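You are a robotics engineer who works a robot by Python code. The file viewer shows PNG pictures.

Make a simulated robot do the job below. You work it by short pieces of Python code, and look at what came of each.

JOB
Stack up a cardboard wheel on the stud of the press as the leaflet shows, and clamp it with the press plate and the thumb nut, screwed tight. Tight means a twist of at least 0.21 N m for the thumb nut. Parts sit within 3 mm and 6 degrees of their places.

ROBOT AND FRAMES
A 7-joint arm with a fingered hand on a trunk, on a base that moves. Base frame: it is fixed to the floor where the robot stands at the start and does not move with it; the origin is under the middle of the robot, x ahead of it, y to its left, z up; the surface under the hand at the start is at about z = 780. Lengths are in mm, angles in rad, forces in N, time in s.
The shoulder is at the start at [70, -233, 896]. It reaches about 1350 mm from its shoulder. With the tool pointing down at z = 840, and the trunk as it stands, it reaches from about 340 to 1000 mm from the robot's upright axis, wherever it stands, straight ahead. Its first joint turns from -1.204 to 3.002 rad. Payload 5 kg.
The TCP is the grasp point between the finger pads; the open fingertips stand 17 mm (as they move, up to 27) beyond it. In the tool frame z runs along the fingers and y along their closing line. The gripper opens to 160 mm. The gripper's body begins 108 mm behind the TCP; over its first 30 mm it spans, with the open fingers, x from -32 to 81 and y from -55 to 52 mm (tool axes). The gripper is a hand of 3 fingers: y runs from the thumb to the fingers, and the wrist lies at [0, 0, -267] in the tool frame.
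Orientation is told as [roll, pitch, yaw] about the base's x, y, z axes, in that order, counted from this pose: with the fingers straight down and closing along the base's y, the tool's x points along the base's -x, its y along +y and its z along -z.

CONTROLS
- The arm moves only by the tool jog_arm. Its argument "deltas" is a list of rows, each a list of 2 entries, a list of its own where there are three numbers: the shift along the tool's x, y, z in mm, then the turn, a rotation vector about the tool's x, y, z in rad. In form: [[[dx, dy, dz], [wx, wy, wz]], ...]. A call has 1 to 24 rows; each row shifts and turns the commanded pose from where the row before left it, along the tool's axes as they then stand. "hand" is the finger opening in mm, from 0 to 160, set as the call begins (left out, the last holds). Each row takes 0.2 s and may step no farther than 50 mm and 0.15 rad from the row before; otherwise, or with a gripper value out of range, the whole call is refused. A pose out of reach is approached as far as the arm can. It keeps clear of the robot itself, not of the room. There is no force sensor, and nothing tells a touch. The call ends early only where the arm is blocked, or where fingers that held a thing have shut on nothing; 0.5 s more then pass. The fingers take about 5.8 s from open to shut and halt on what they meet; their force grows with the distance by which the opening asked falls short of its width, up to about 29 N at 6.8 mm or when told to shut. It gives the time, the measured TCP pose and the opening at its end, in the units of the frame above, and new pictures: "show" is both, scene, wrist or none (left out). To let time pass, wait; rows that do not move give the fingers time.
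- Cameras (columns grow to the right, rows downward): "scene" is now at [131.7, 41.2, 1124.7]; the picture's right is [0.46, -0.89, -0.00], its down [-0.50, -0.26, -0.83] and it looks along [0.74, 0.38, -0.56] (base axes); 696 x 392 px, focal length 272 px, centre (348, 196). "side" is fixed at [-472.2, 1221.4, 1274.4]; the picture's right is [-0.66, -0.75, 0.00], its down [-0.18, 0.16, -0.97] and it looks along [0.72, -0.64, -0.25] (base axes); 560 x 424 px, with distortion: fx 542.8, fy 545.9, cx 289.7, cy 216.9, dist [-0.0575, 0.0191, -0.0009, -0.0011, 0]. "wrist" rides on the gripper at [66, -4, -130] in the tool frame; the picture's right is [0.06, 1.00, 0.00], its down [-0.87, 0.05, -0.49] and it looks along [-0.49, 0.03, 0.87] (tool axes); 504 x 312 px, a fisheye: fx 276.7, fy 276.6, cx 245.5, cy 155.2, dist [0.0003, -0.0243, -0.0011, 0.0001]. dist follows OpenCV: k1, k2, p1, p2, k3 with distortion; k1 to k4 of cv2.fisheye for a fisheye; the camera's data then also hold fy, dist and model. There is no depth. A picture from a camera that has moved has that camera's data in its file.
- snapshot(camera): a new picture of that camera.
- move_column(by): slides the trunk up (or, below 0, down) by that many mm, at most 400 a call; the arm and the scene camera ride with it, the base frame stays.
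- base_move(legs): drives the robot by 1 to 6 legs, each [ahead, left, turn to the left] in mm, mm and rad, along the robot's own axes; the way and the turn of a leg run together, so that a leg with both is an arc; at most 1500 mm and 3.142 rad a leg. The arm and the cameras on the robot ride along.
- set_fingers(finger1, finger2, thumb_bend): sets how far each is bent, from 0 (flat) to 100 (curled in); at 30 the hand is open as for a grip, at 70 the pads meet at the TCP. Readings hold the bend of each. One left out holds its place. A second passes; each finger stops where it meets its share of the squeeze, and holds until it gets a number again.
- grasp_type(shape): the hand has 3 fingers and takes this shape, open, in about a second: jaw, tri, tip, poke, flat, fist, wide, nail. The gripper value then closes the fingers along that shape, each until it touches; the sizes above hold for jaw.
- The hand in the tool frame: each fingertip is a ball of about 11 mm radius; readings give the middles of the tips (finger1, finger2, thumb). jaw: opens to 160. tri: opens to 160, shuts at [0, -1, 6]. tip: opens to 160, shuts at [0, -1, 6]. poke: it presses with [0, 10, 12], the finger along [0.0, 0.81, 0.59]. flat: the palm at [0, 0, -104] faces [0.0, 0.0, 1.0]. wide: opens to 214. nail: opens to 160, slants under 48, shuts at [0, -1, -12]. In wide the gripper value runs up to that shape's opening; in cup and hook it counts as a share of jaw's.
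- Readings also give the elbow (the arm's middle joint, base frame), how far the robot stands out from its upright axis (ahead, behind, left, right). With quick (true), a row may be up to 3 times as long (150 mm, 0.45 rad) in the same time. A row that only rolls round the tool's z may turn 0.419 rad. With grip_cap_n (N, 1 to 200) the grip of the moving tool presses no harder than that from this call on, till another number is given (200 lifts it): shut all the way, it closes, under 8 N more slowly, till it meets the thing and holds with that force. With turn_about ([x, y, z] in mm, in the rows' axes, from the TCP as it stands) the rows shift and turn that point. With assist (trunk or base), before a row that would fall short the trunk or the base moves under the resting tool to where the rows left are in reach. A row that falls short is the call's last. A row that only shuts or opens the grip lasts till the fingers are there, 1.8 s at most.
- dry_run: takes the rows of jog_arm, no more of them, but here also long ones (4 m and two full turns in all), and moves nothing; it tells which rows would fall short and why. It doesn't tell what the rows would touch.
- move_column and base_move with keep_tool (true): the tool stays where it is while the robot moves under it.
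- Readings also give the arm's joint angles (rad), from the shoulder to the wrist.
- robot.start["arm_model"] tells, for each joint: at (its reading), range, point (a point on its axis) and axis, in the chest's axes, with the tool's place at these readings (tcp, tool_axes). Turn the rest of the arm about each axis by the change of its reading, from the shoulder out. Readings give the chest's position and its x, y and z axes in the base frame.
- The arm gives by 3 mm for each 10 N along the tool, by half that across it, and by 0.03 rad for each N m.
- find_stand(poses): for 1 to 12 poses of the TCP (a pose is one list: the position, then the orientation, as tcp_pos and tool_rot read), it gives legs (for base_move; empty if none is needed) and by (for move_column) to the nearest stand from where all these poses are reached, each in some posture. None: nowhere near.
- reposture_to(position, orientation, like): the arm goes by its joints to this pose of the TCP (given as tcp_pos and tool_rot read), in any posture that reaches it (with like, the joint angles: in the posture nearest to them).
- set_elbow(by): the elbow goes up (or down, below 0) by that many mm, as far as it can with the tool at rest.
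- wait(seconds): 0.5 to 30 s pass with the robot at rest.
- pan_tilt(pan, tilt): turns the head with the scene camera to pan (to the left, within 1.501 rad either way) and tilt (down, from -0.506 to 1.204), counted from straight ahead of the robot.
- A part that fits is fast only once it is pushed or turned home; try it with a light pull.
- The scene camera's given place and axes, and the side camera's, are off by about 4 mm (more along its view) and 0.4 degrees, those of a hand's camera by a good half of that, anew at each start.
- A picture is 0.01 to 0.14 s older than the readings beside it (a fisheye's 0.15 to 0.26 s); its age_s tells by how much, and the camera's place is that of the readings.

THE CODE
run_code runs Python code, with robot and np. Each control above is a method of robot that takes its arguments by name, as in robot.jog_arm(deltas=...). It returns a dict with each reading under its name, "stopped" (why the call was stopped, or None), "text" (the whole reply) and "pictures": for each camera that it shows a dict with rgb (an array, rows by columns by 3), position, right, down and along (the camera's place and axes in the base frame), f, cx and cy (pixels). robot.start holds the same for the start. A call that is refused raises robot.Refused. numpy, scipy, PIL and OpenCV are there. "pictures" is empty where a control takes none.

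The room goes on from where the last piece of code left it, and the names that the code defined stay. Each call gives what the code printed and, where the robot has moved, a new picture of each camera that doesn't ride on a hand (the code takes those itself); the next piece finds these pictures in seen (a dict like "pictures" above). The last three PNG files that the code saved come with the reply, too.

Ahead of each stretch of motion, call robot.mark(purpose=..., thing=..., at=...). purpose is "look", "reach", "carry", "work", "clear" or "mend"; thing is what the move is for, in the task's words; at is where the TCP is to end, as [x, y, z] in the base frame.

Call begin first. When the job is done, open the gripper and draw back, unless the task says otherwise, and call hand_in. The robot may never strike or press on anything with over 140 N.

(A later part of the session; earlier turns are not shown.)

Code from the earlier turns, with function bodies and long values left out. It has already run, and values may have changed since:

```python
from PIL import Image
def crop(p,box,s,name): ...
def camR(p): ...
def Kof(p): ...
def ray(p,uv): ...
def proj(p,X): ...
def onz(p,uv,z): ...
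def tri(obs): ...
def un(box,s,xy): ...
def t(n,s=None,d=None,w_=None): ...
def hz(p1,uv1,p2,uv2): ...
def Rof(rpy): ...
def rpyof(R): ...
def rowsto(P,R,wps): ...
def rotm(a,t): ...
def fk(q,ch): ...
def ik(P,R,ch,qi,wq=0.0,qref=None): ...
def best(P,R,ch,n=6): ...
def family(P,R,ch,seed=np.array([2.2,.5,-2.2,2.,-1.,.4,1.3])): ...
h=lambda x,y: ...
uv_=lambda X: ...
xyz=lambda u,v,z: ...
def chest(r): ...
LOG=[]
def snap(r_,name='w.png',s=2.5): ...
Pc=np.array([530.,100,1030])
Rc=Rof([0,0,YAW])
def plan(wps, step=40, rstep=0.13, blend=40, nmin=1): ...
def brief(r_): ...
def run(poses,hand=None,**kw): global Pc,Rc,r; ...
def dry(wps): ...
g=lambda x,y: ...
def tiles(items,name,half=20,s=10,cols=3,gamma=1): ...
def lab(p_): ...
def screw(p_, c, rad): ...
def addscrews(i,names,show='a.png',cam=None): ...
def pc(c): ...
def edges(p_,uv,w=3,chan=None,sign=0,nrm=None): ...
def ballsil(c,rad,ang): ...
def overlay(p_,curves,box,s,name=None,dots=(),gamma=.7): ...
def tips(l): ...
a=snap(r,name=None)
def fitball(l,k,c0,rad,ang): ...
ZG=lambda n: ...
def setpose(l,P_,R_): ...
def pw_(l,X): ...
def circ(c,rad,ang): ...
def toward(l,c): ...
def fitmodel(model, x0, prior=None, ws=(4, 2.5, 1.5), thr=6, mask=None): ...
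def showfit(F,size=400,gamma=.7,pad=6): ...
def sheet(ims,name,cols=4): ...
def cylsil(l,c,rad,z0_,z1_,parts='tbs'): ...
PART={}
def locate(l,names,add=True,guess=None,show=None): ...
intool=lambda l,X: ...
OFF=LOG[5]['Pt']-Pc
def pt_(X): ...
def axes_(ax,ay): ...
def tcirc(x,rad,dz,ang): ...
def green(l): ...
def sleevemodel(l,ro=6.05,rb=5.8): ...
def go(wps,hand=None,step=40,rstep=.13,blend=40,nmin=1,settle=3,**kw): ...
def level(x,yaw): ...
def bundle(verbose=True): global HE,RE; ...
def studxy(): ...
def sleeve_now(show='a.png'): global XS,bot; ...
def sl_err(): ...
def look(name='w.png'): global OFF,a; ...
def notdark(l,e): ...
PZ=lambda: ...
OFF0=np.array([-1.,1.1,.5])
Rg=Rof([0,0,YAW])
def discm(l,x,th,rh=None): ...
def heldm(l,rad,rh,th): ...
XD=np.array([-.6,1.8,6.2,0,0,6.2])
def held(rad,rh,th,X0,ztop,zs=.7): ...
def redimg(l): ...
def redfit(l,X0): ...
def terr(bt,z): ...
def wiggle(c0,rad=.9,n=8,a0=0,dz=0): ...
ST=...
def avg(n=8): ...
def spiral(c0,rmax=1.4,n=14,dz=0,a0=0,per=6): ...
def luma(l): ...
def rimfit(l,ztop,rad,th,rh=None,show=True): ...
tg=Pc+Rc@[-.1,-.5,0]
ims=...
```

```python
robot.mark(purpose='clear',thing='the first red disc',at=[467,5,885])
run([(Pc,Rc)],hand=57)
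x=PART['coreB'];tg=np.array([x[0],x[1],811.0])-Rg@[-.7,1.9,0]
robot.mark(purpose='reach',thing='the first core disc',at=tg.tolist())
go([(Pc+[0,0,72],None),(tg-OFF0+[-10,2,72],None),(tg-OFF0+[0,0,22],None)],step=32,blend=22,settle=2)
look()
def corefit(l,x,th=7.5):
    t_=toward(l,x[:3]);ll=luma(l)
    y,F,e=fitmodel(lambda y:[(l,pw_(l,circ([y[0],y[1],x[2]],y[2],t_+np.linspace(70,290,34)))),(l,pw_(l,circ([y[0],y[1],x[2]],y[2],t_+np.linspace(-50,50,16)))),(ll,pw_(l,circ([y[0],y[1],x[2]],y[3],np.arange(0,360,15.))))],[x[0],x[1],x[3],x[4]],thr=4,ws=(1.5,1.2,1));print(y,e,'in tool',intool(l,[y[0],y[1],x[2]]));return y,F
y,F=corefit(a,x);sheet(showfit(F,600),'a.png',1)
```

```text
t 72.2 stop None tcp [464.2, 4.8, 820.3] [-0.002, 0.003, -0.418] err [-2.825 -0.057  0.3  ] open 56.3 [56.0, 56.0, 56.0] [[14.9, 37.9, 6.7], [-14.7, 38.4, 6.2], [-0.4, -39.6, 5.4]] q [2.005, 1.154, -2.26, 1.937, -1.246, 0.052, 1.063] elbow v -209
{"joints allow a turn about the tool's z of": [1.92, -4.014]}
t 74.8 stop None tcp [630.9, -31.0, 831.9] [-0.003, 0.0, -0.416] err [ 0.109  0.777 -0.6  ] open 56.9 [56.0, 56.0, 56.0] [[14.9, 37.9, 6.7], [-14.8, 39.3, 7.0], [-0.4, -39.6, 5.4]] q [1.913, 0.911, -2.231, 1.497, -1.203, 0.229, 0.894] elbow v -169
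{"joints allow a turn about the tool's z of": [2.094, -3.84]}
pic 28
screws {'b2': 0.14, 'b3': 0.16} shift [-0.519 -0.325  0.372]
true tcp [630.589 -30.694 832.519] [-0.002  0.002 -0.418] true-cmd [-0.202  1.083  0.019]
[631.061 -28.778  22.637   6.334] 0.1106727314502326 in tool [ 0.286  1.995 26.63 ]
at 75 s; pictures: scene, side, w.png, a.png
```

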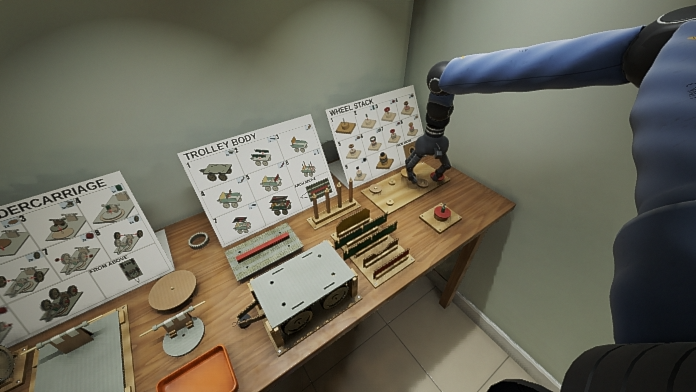

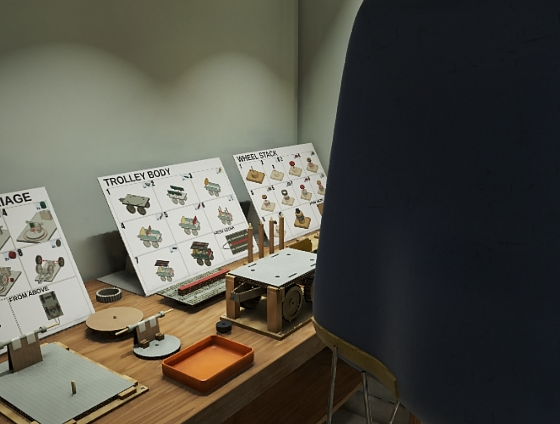

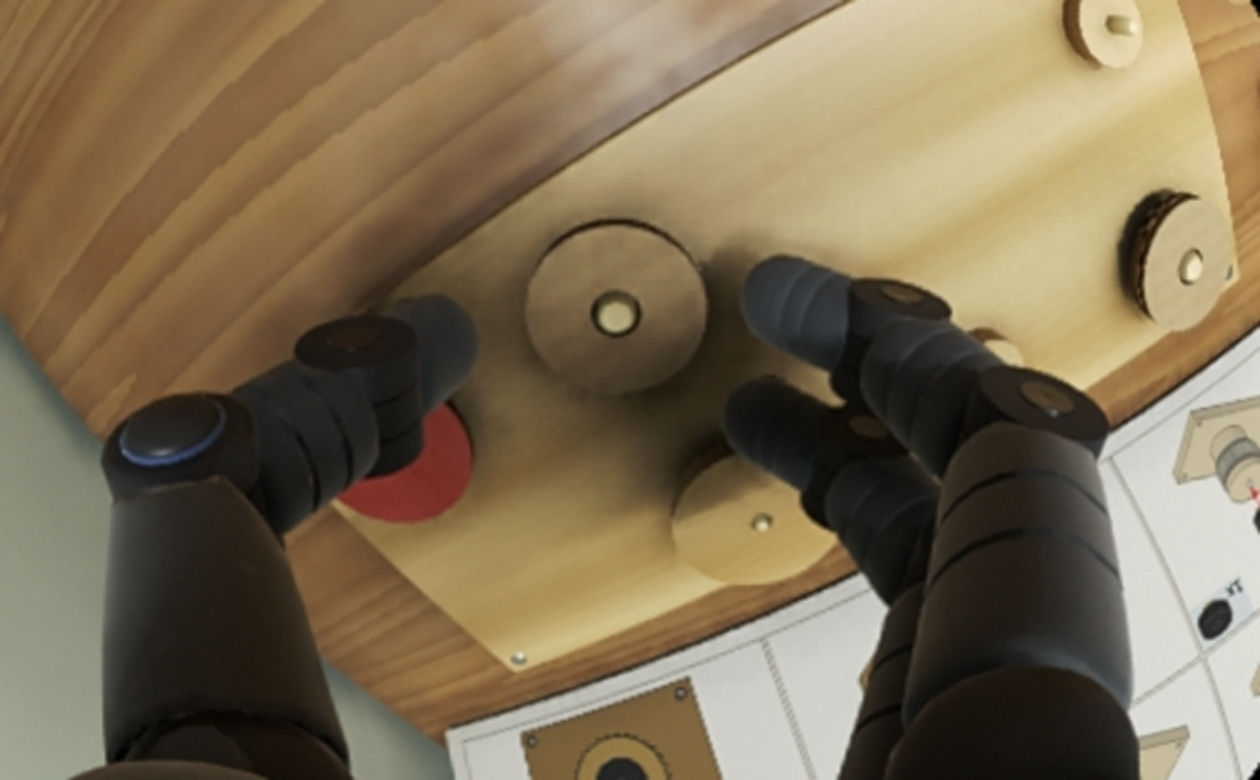

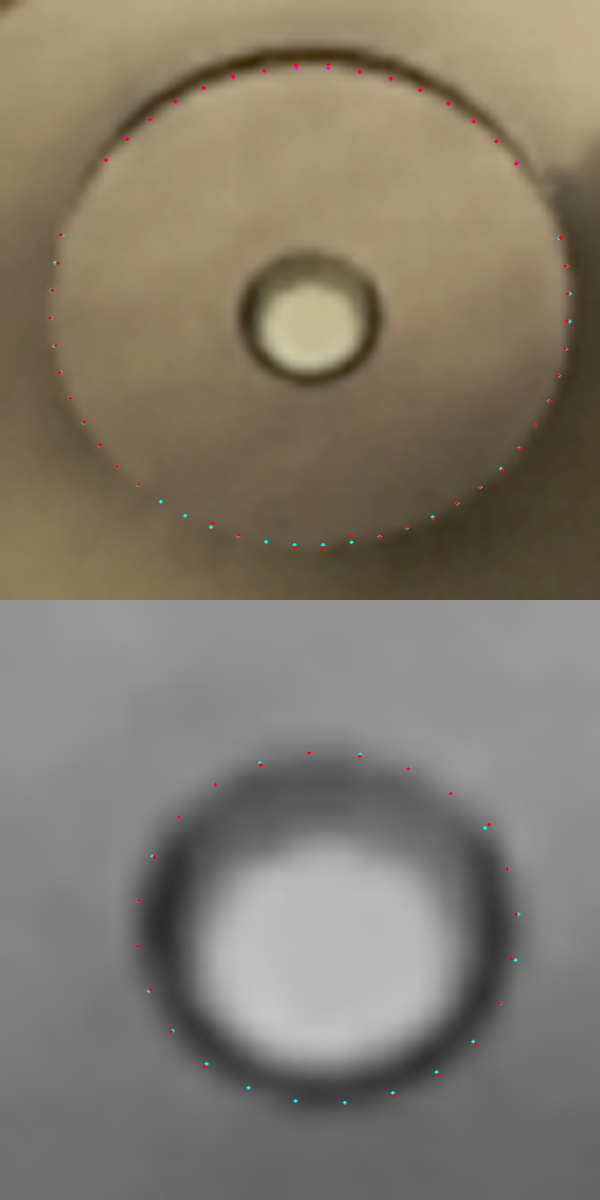

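```python
tg=np.array([y[0],y[1],811.0])-Rg@[-.7,1.9,0]
go([(tg-(OFF0+OFF)/2,None)],step=10,settle=0,hand=48)
run([(Pc,Rc)]*5,hand=0,grip_cap_n=8)
look()
def coreheld(l,X0,zs,rad=22.63,hole=(0,345)):
    m=lambda x:[(l,pt_(tcirc(x,rad,0,np.linspace(140,245,24)))),(l,pt_(tcirc(x,rad,0,np.linspace(-62,40,24)))),(l,pt_(tcirc(x,x[5],0,np.linspace(*hole,24))))]
    x,F,e=fitmodel(m,X0,thr=4,prior=[3,3,zs,.03,.03,.3],ws=(1.5,1.2,1));print('in hand',x,e);return x,F
X0=np.r_[intool(a,[y[0],y[1],805.95]),0,0,6.3];print(X0)
x,F=coreheld(a,X0,.01);x2,F2=coreheld(a,x,5);sheet(showfit(F,600)+showfit(F2,600),'a.png',2)
```

```text
t 76.1 stop None tcp [630.3, -31.4, 809.9] [-0.003, 0.0, -0.416] err [ 0.052 -0.081 -0.84 ] open 47.4 [58.0, 58.0, 58.0] [[15.4, 35.0, 7.9], [-15.4, 34.7, 7.1], [-0.7, -35.8, 4.5]] q [1.881, 0.909, -2.227, 1.491, -1.18, 0.213, 0.894] elbow v -172
{"joints allow a turn about the tool's z of": [2.094, -4.014]}
t 77.8 stop None tcp [630.3, -31.3, 810.1] [-0.003, 0.0, -0.416] err [ 0.052  0.019 -0.64 ] open 36.7 [61.0, 61.0, 61.0] [[14.4, 27.2, 6.1], [-15.1, 28.3, 6.0], [0.1, -29.6, 5.9]] q [1.881, 0.909, -2.227, 1.491, -1.18, 0.213, 0.894] elbow v -172
{"joints allow a turn about the tool's z of": [2.094, -4.014]}
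pic 29
screws {'b3': 0.05} shift [0.426 0.371 0.248]
true tcp [630.279 -30.816 810.955] [-0.004  0.001 -0.417] true-cmd [0.031 0.503 0.214]
[0.105 2.198 4.997 0.    0.    6.3  ]
in hand [-0.37   1.615  4.997 -0.005 -0.006  6.241] 0.11079324600646479
in hand [-0.215  1.618  4.663  0.002 -0.006  6.227] 0.09900743268777575
at 78 s; pictures: scene, side, w.png, a.png
```

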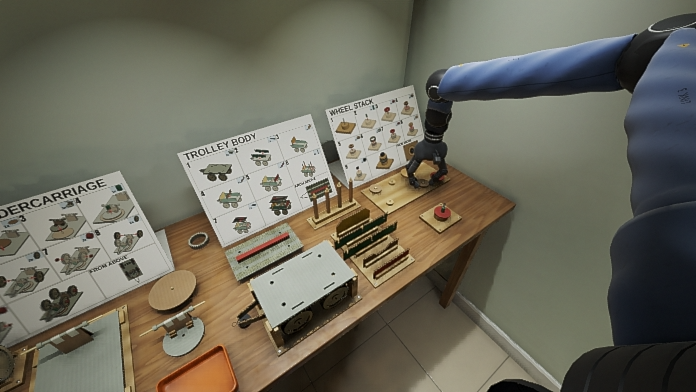

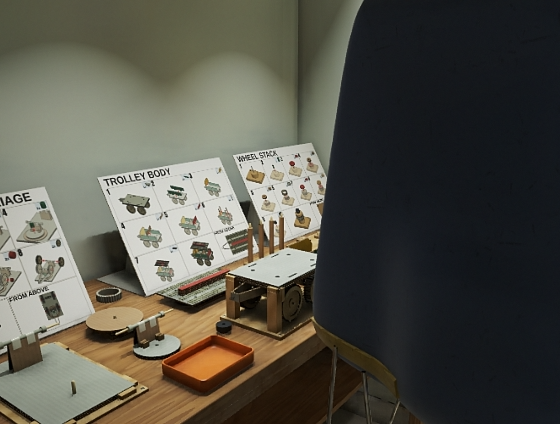

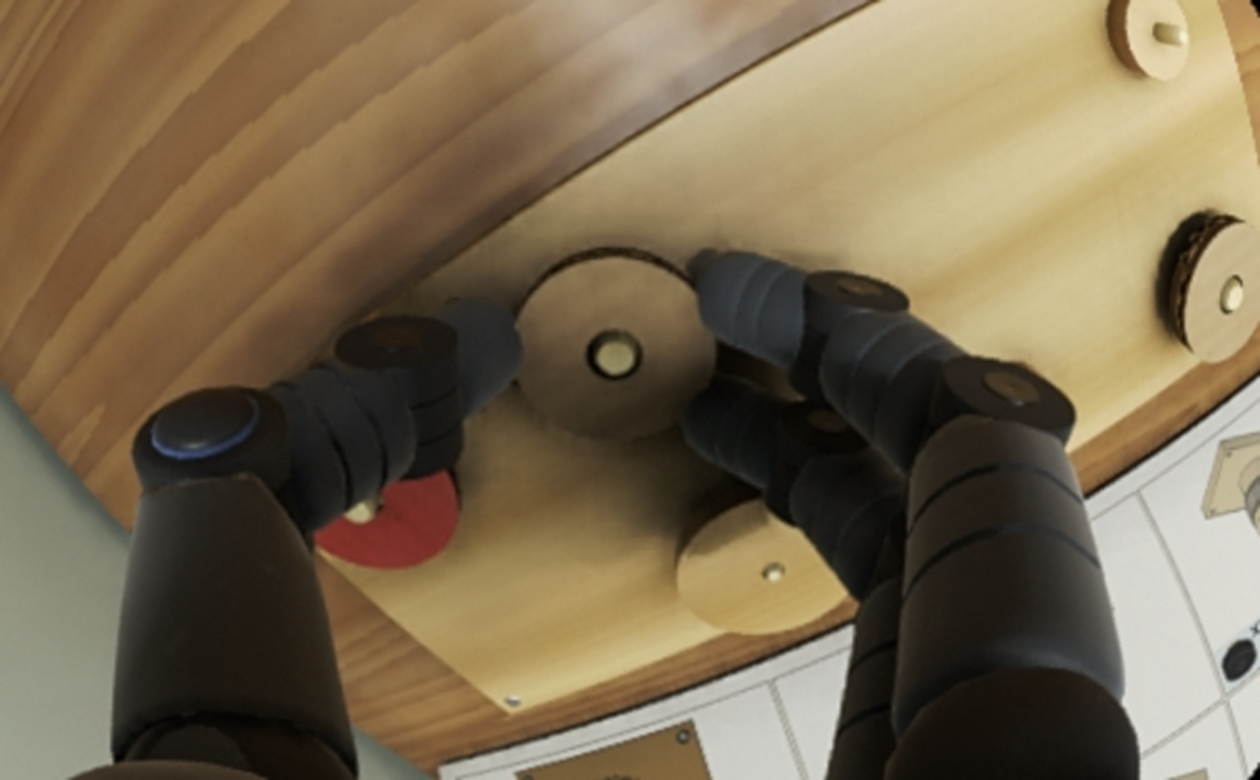

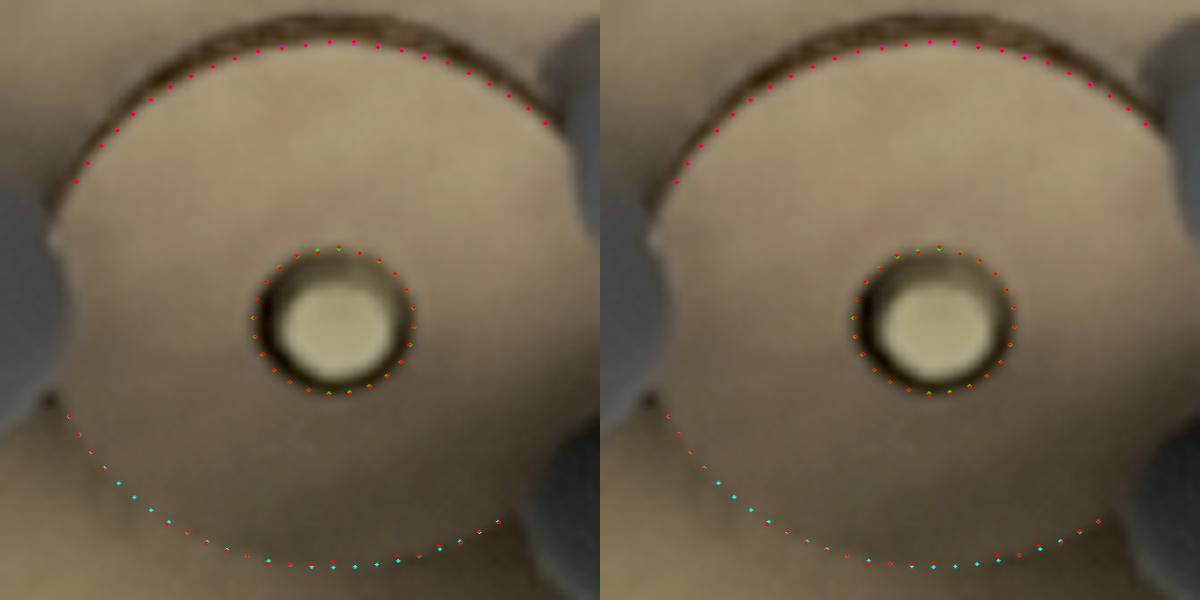

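```python
XC=(x+x2)/2;ZS=835.2
OFFP=np.array([-1.0,1.25,.2])
def carry_to_press(bt,zb,clear=22):
    tg=np.r_[studxy(),zb]-Rg@bt-OFFP
    top=tg+[0,0,ST[3]-zb+7]
    po=[(Pc+[0,0,z_],Rc) for z_ in (2,6,13)]
    P0=Pc.copy();globals()['Pc']=po[-1][0]
    po+=plan([(np.r_[Pc[:2]+(top-Pc)[:2]*.15,top[2]+8],None),(top+[0,0,18],Rg),(top,None)],step=35,blend=25);globals()['Pc']=P0
    H=top[2]-tg[2];po+=[(tg+[0,0,H*f_],Rg) for f_ in (.88,.7,.45,.22,.08,0,0,0,0)]
    return tg,po
tg,po=carry_to_press(XC[:3]+[0,0,7.5],ZS+2)
robot.mark(purpose='carry',thing='the first core disc',at=tg.tolist())
run(po);look()
def core_err(z):
    x,F=coreheld(a,XC,.01,hole=(-125,125));bt=x[:3]+[0,0,7.5];d=terr(bt,z);print('  in tool axes',d@a['Rt'])
    overlay(a,[f_[1] for f_ in F]+[pw_(a,circ([*studxy(),ST[3]],2.8,np.arange(0,360,20.)))],(195,90,300,190),8,'a.png',gamma=.6);return d
d=core_err(ZS)
```

```text
t 81.9 stop None tcp [466.3, 4.3, 849.0] [-0.003, 0.0, -0.416] err [-2.588  0.402 -0.33 ] open 36.7 [61.0, 61.0, 61.0] [[14.4, 27.2, 6.1], [-15.1, 28.3, 6.0], [0.1, -29.6, 5.9]] q [2.014, 1.168, -2.201, 1.943, -1.311, 0.073, 1.061] elbow v -208
{"joints allow a turn about the tool's z of": [1.92, -4.014]}
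pic 30
screws {'p1': 0.06, 'p3': 0.15, 'p4': 0.04, 'b1': 0.14, 'r2': 0.1, 'k1': 0.04} shift [0.199 0.019 0.326]
true tcp [467.136   5.247 849.163] [-0.002  0.002 -0.416] true-cmd [-1.753  1.35  -0.167]
in hand [-0.256  1.516  4.83   0.009 -0.012  6.109] 0.10337273726009862
to target [ 0.862 -0.011 -1.63 ]
  in tool axes [-0.796  0.342  1.628]
at 82 s; pictures: scene, side, w.png, a.png
```

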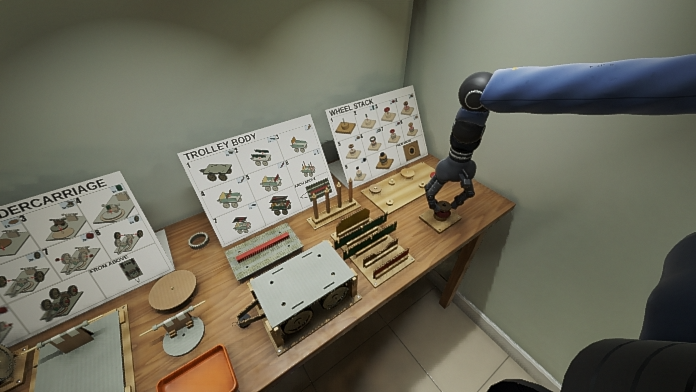

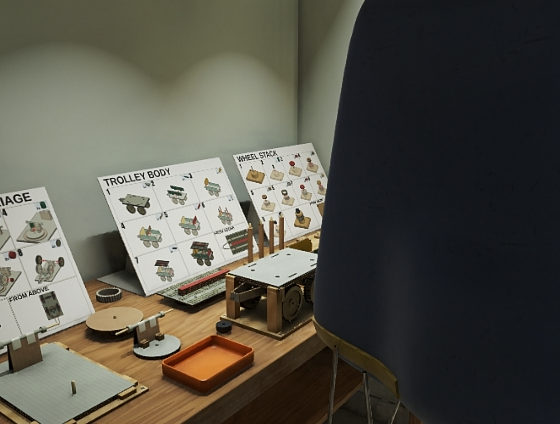

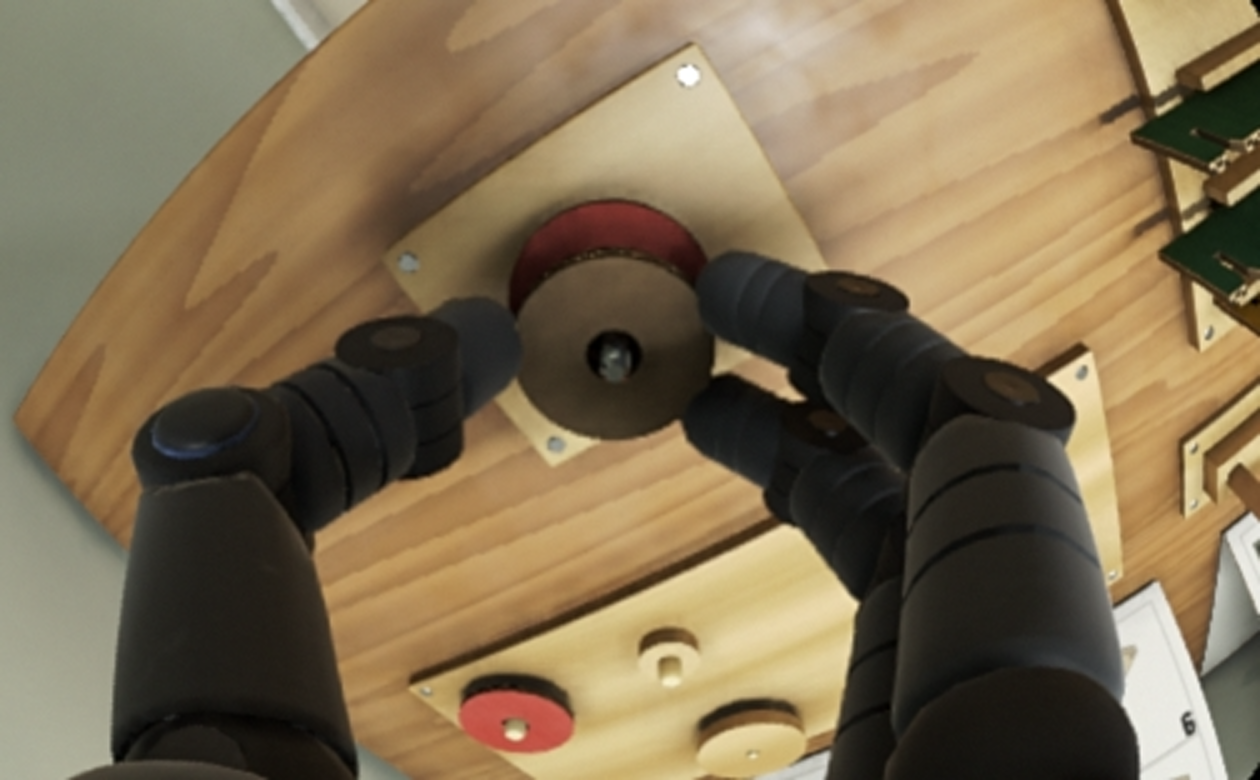

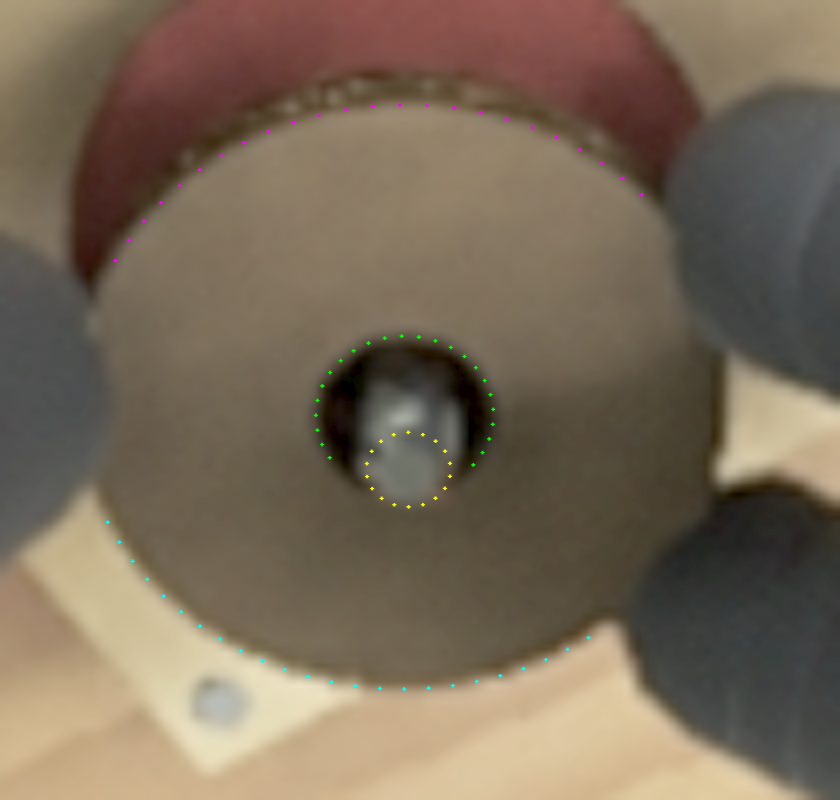

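```python
robot.mark(purpose='carry',thing='the first core disc',at=[468,5,830])
def ease_in(c,gap,depth=2.0,rad=.35):
    zs=np.linspace(-gap+.7,-gap-depth,7);o=[(Pc+c+[0,0,zs[0]/2],Rc)]
    for k,z_ in enumerate(zs):
        rr=rad*(0<k<6);o.append((Pc+c+[rr*np.cos(k*1.5),rr*np.sin(k*1.5),z_],Rc))
    return o+[o[-1]]*2
run(ease_in(np.array([.35,0,0]),-d[2]))
look(None);d=core_err(ZS)
```

```text
t 84.0 stop None tcp [468.2, 3.3, 846.3] [-0.003, 0.0, -0.416] err [-1.038 -0.598  0.6  ] open 36.7 [61.0, 61.0, 61.0] [[14.4, 27.2, 6.1], [-15.1, 28.3, 6.0], [0.1, -29.6, 5.9]] q [2.009, 1.166, -2.201, 1.936, -1.306, 0.072, 1.059] elbow v -207
{"joints allow a turn about the tool's z of": [1.92, -4.014]}
pic 31
screws {'p1': 0.14, 'p3': 0.2, 'p4': 0.2, 'b1': 0.12, 'r2': 0.02, 'k1': 0.03} shift [-0.143  0.555 -0.168]
true tcp [468.84    4.922 846.093] [-0.003  0.001 -0.417] true-cmd [-0.398  1.024  0.393]
in hand [-0.264  1.513  4.829  0.009 -0.009  6.108] 0.11575168516145284
to target [-0.85   0.331  1.441]
  in tool axes [ 0.913 -0.046 -1.439]
at 84 s; pictures: scene, side, a.png
```

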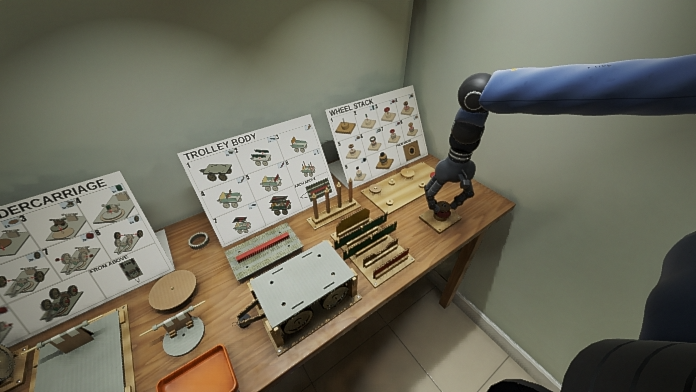

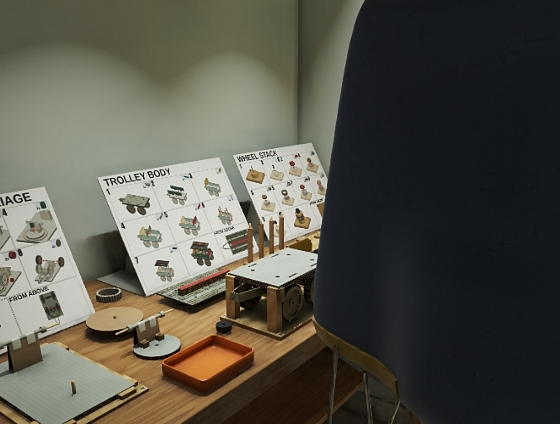

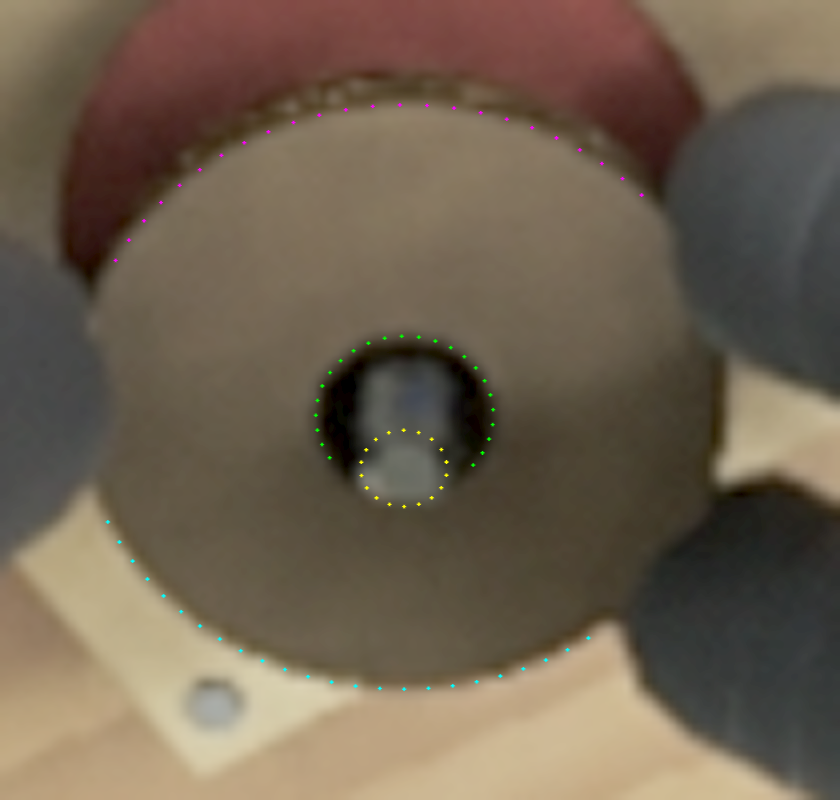

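```python
run([(Pc+np.array([-.45,.2,z_]),Rc) for z_ in (-.2,-.9,-1.8,-2.7,-3.3,-3.3,-3.3)])
look(None);d=core_err(ZS)
```

```text
t 85.5 stop None tcp [467.8, 6.4, 841.1] [-0.003, 0.0, -0.416] err [-0.988  2.302 -1.3  ] open 36.7 [61.0, 61.0, 61.0] [[14.4, 27.2, 6.1], [-15.1, 28.3, 6.0], [0.1, -29.6, 5.9]] q [2.0, 1.166, -2.201, 1.937, -1.3, 0.066, 1.059] elbow v -209
{"joints allow a turn about the tool's z of": [1.92, -4.014]}
pic 32
screws {'p1': 0.04, 'p3': 0.2, 'p4': 0.08, 'b1': 0.13, 'r2': 0.05, 'k1': 0.1} shift [ 0.028 -1.141  0.364]
true tcp [467.832   5.224 841.386] [-0.002  0.001 -0.417] true-cmd [-0.956  1.127 -1.014]
in hand [-0.267  1.513  4.829  0.008 -0.011  6.214] 0.1039817494720184
to target [0.147 0.026 6.147]
  in tool axes [-0.118  0.069 -6.148]
at 86 s; pictures: scene, side, a.png
```

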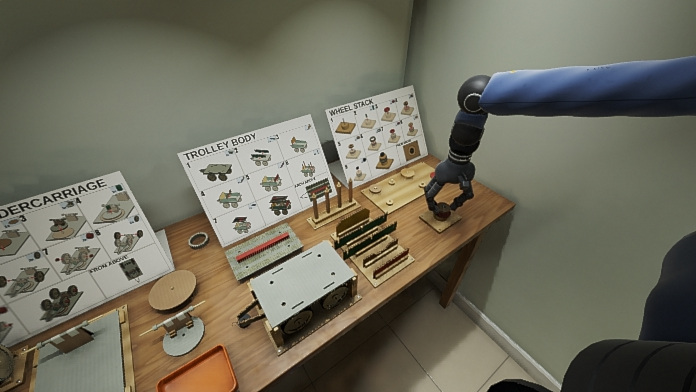

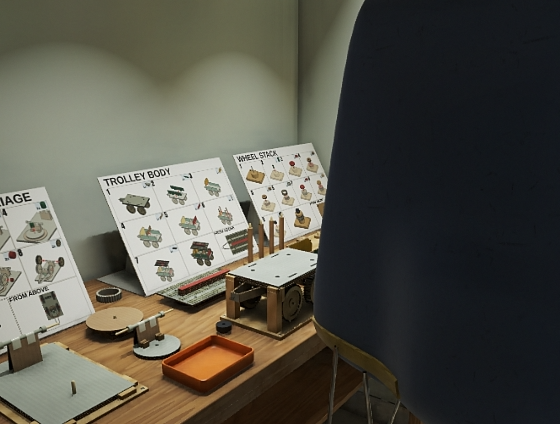

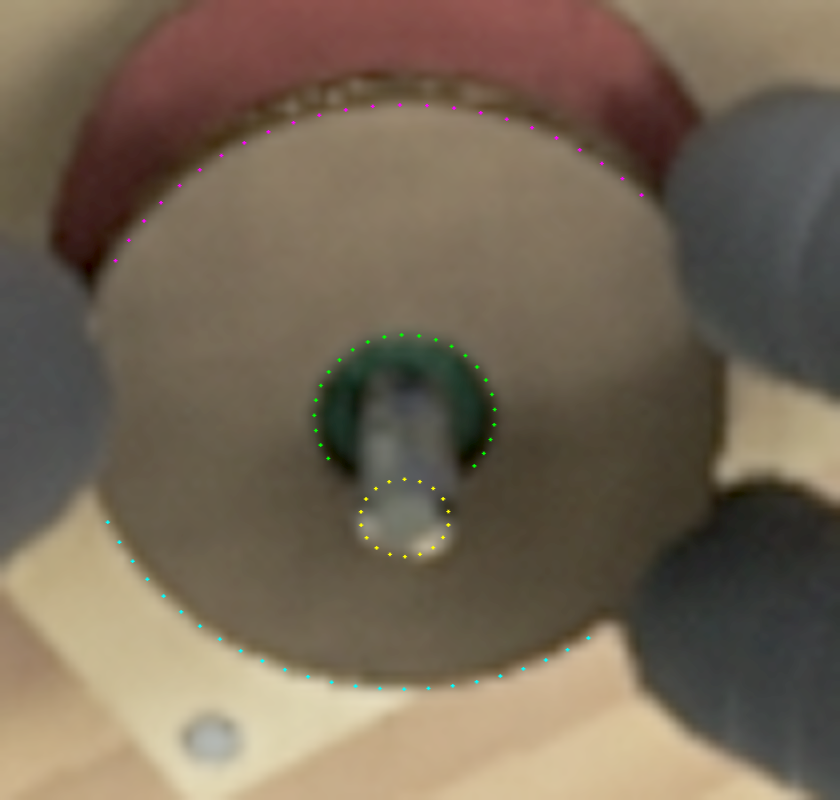

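```python
go([(np.r_[Pc[:2],831.0],None)],step=6,settle=0)
robot.mark(purpose='clear',thing='the first core disc',at=[490,20,888])
run([(Pc,Rc)],hand=52)
go([(Pc+[0,0,52],None),(Pc+[25,18,60],None)],step=28,blend=12,settle=2)
look();a['loose']=2
x,F,e=fitmodel(lambda x:[(a,pw_(a,circ(x[:3],22.63,np.arange(0,360,8.))))],[*studxy(),822],prior=[.5,.5,9],ws=(2.5,1.5,1));print(x,e);sheet(showfit(F,600,pad=15),'a.png',1)
```

```text
t 86.5 stop None tcp [468.4, 5.7, 829.5] [-0.003, 0.0, -0.416] err [-0.388  1.602 -1.5  ] open 36.4 [61.0, 61.0, 61.0] [[14.4, 27.2, 6.1], [-14.8, 28.5, 5.8], [0.1, -29.6, 5.9]] q [1.997, 1.159, -2.224, 1.934, -1.276, 0.059, 1.061] elbow v -209
{"joints allow a turn about the tool's z of": [1.92, -4.014]}
t 87.8 stop None tcp [467.0, 5.8, 830.0] [-0.003, 0.0, -0.416] err [-1.788  1.702 -1.   ] open 52.1 [57.0, 57.0, 57.0] [[15.9, 36.2, 5.8], [-15.2, 36.5, 6.5], [-0.6, -38.4, 4.6]] q [1.997, 1.159, -2.222, 1.936, -1.274, 0.058, 1.061] elbow v -209
{"joints allow a turn about the tool's z of": [1.92, -4.014]}
t 89.3 stop None tcp [492.5, 23.8, 889.9] [-0.002, 0.001, -0.418] err [-1.288  1.702 -1.1  ] open 52.1 [57.0, 57.0, 57.0] [[15.9, 36.2, 5.8], [-15.2, 36.5, 6.5], [-0.6, -38.4, 4.6]] q [2.054, 1.11, -2.182, 1.922, -1.344, 0.133, 1.094] elbow v -200
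{"joints allow a turn about the tool's z of": [1.92, -4.014]}
pic 33
screws {'p1': 0.04, 'p2': 0.09, 'p4': 0.07, 'b1': 0.13, 'b3': 0.23, 'r2': 0.13, 'k1': 0.06} shift [ 0.303  0.753 -0.434]
true tcp [492.878  24.91  889.434] [-0.003  0.002 -0.417] true-cmd [-0.911  2.812 -1.566]
[468.338   7.274 827.19 ] 0.30874154448518343
at 89 s; pictures: scene, side, w.png, a.png
```

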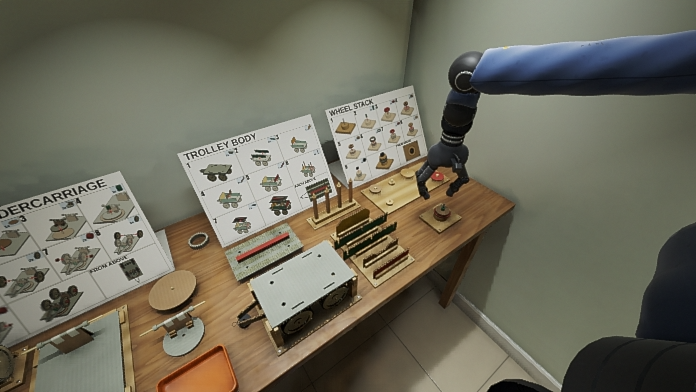

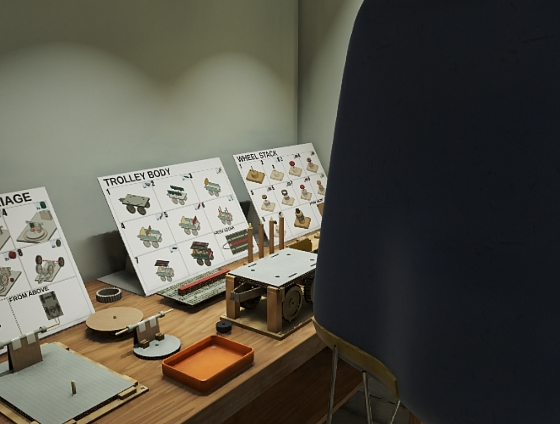

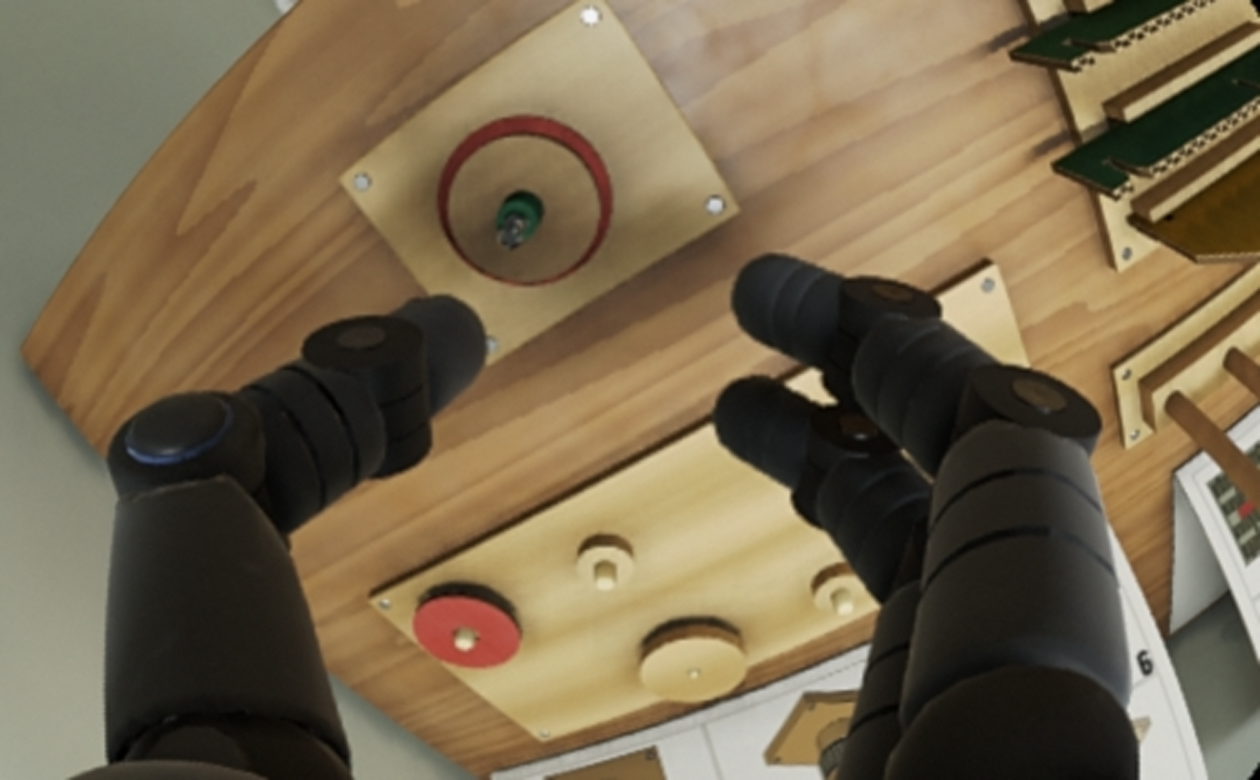

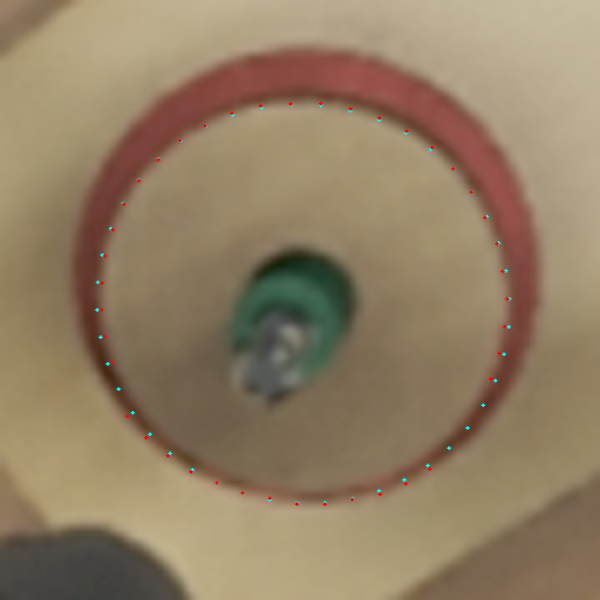

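```python
x=PART['coreA'];tg=np.array([x[0],x[1],811.0])-Rg@[-.4,1.6,0]
robot.mark(purpose='reach',thing='the second core disc',at=tg.tolist())
go([([590,100,870],None)],step=35,settle=2)
look();a['loose']=2
def stackover(l,levels,name='a.png',s=9):
    t_=toward(l,[*studxy(),0]);cs=[pw_(l,circ([*studxy(),z_],r_,t_+np.linspace(-an,an,24))) for z_,r_,an in levels];al=np.vstack(cs)
    lo=np.maximum(al.min(0)-10,0).astype(int);hi=np.minimum(al.max(0)+10,[504,312]).astype(int)
    Image.fromarray(np.hstack([overlay(l,c_,(*lo,*hi),s,gamma=.7) for c_ in (cs,[])])).save(name)
stackover(a,[(811.5,27.2,70),(814.3,27.2,120),(814.3,22.7,70),(821.8,22.7,170),(835,5.8,170)])
```

```text
t 91.0 stop None tcp [587.9, 99.9, 868.4] [-0.002, 0.001, -0.418] err [-2.1 -0.1 -1.6] open 52.1 [57.0, 57.0, 57.0] [[15.9, 36.2, 5.8], [-15.2, 36.5, 6.5], [-0.6, -38.4, 4.6]] q [1.946, 0.888, -2.138, 1.765, -1.264, 0.171, 1.169] elbow v -164
{"joints allow a turn about the tool's z of": [1.745, -4.189]}
pic 34
screws {'p2': 0.05, 'p3': 0.16, 'b1': 0.05, 'b3': 0.21, 'r2': 0.2, 'k1': 0.19} shift [ 0.819  0.57  -0.071]
true tcp [589.307 101.029 869.22 ] [-0.003  0.003 -0.417] true-cmd [-0.693  1.029 -0.78 ]
at 91 s; pictures: scene, side, w.png, a.png
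```

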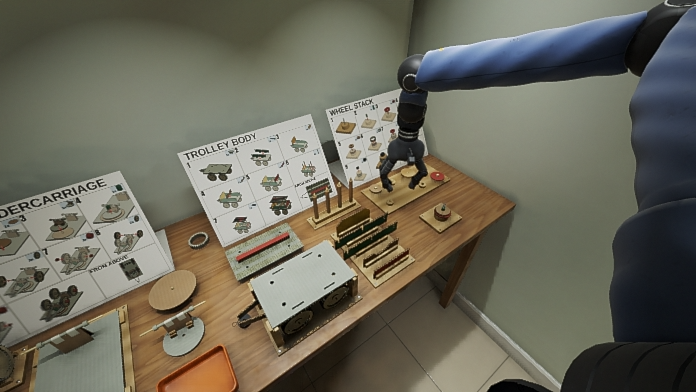

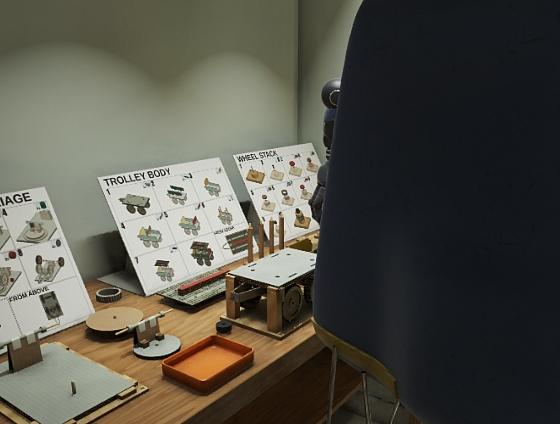

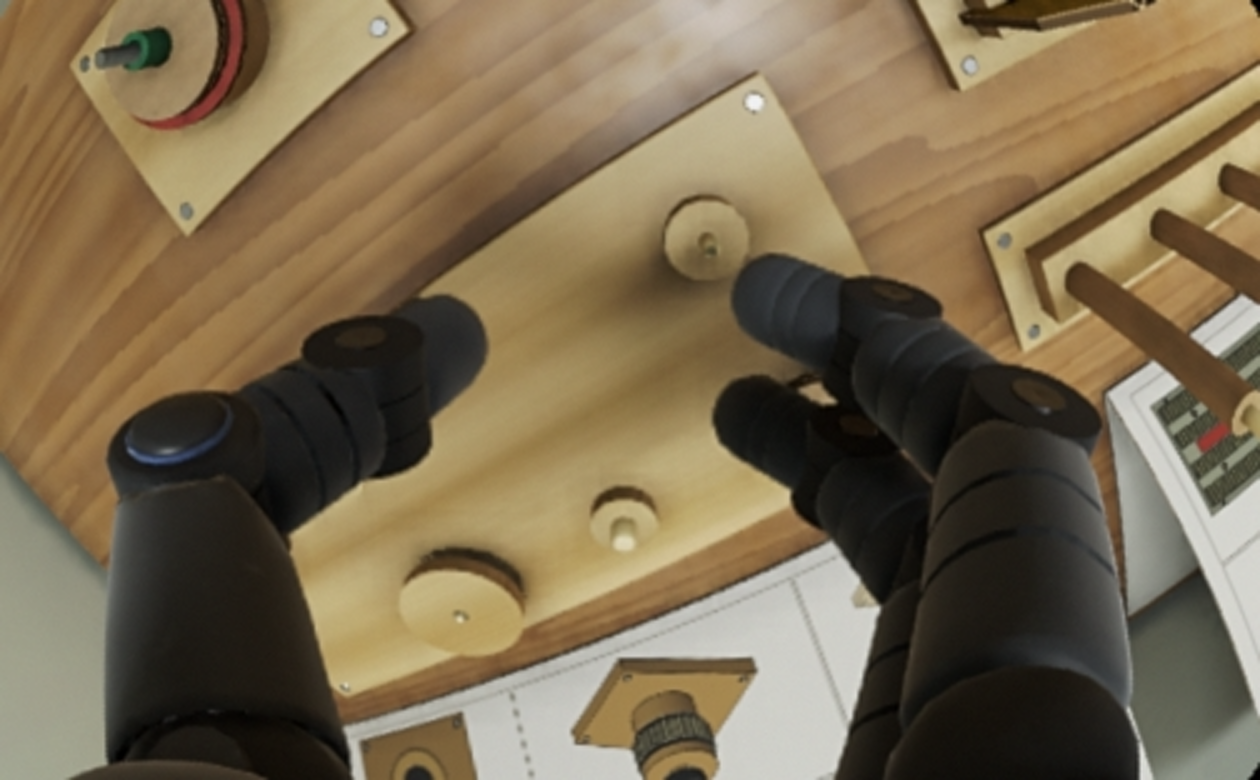

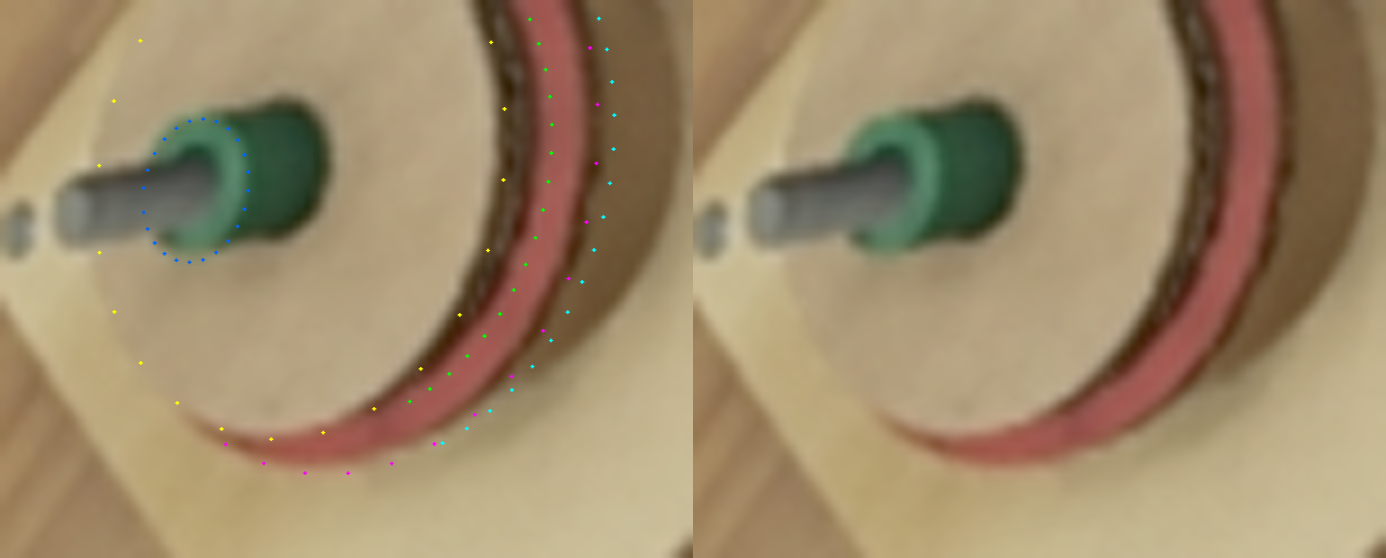

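```python
go([(tg-OFF0+[-8,-5,48],None),(tg-OFF0+[0,0,22],None)],step=28,blend=20,settle=2)
look();y,F=corefit(a,PART['coreA'])
```

```text
t 92.9 stop None tcp [670.6, 149.3, 832.1] [0.001, 0.003, -0.416] err [-1.884  2.742 -0.4  ] open 52.1 [57.0, 57.0, 57.0] [[15.9, 36.2, 5.8], [-15.2, 36.5, 6.5], [-0.6, -38.4, 4.6]] q [1.85, 0.719, -2.128, 1.571, -1.203, 0.202, 1.164] elbow v -121
{"joints allow a turn about the tool's z of": [1.92, -4.189]}
pic 35
screws {'r2': 0.05} shift [-0.335  0.711  0.115]
true tcp [670.569 150.073 832.379] [-0.001  0.003 -0.416] true-cmd [-1.915  3.514 -0.121]
[672.523 148.698  22.606   6.337] 0.1489308145911502 in tool [-2.415 -0.454 26.371]
at 93 s; pictures: scene, side, w.png
```

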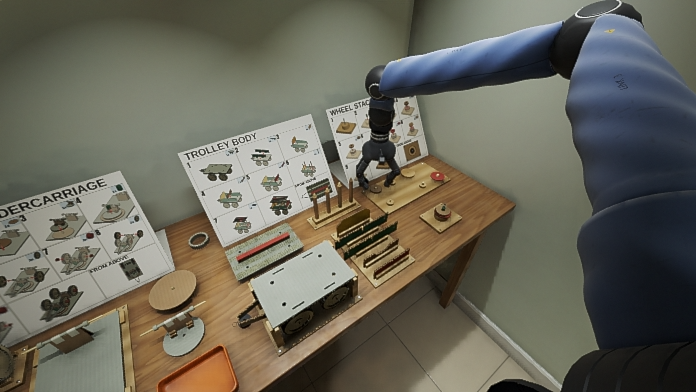

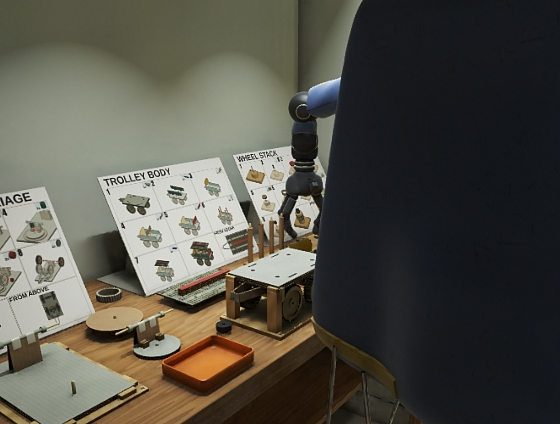

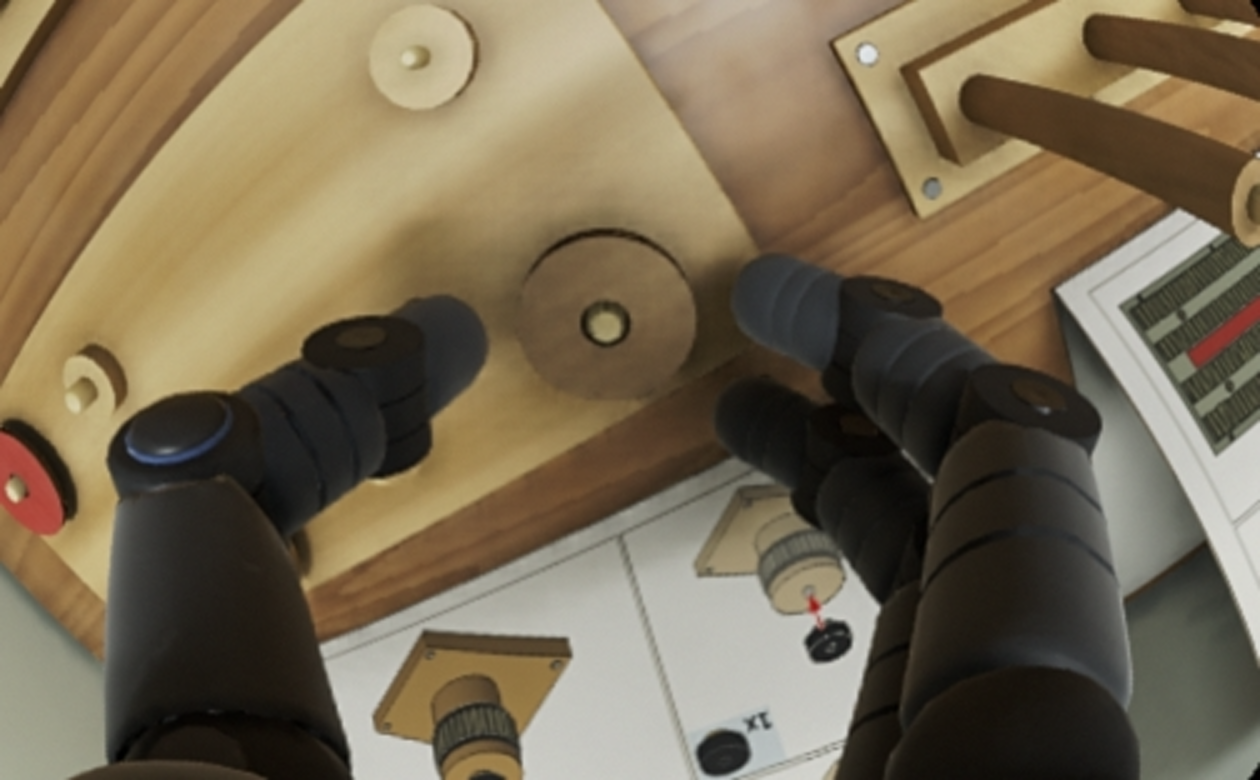

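```python
tg=np.array([y[0],y[1],811.0])-Rg@[-.4,1.6,0]
go([(tg-(np.array([-1,1.3,-.3])+OFF)/2,None)],step=10,settle=0)
run([(Pc,Rc)]*3,hand=0,grip_cap_n=8)
look()
X0=np.r_[intool(a,[y[0],y[1],805.95]),0,0,6.3];print(X0);X0[:2]=[-.4-(X0[2]-5)*.5,1.6]
x,F=coreheld(a,X0,.01);x2,F2=coreheld(a,x,5);sheet(showfit(F,500)+showfit(F2,500),'a.png',2)
```

```text
t 94.0 stop None tcp [672.4, 147.4, 810.4] [0.001, 0.003, -0.416] err [-0.563  2.407 -0.811] open 52.1 [57.0, 57.0, 57.0] [[15.9, 36.2, 5.8], [-15.2, 36.5, 6.5], [-0.6, -38.4, 4.6]] q [1.82, 0.716, -2.128, 1.557, -1.185, 0.187, 1.157] elbow v -119
{"joints allow a turn about the tool's z of": [1.92, -4.189]}
t 95.6 stop None tcp [672.3, 147.5, 810.7] [0.001, 0.003, -0.416] err [-0.663  2.507 -0.511] open 35.7 [61.0, 61.0, 61.0] [[15.6, 28.7, 6.8], [-14.6, 28.9, 6.7], [-0.6, -29.3, 4.9]] q [1.82, 0.717, -2.128, 1.557, -1.185, 0.187, 1.157] elbow v -119
{"joints allow a turn about the tool's z of": [1.92, -4.189]}
pic 36
screws {'r2': 0.02} shift [ 0.384 -0.012  0.139]
true tcp [672.164 147.205 810.59 ] [-0.     0.003 -0.417] true-cmd [-0.799  2.212 -0.621]
[0.262 1.513 4.64  0.    0.    6.3  ]
in hand [ 0.418  1.966  4.64  -0.005 -0.024  6.261] 0.11250050391268349
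in hand [ 0.216  1.966  5.096 -0.014 -0.026  6.264] 0.10043737446279175
at 96 s; pictures: scene, side, w.png, a.png
```

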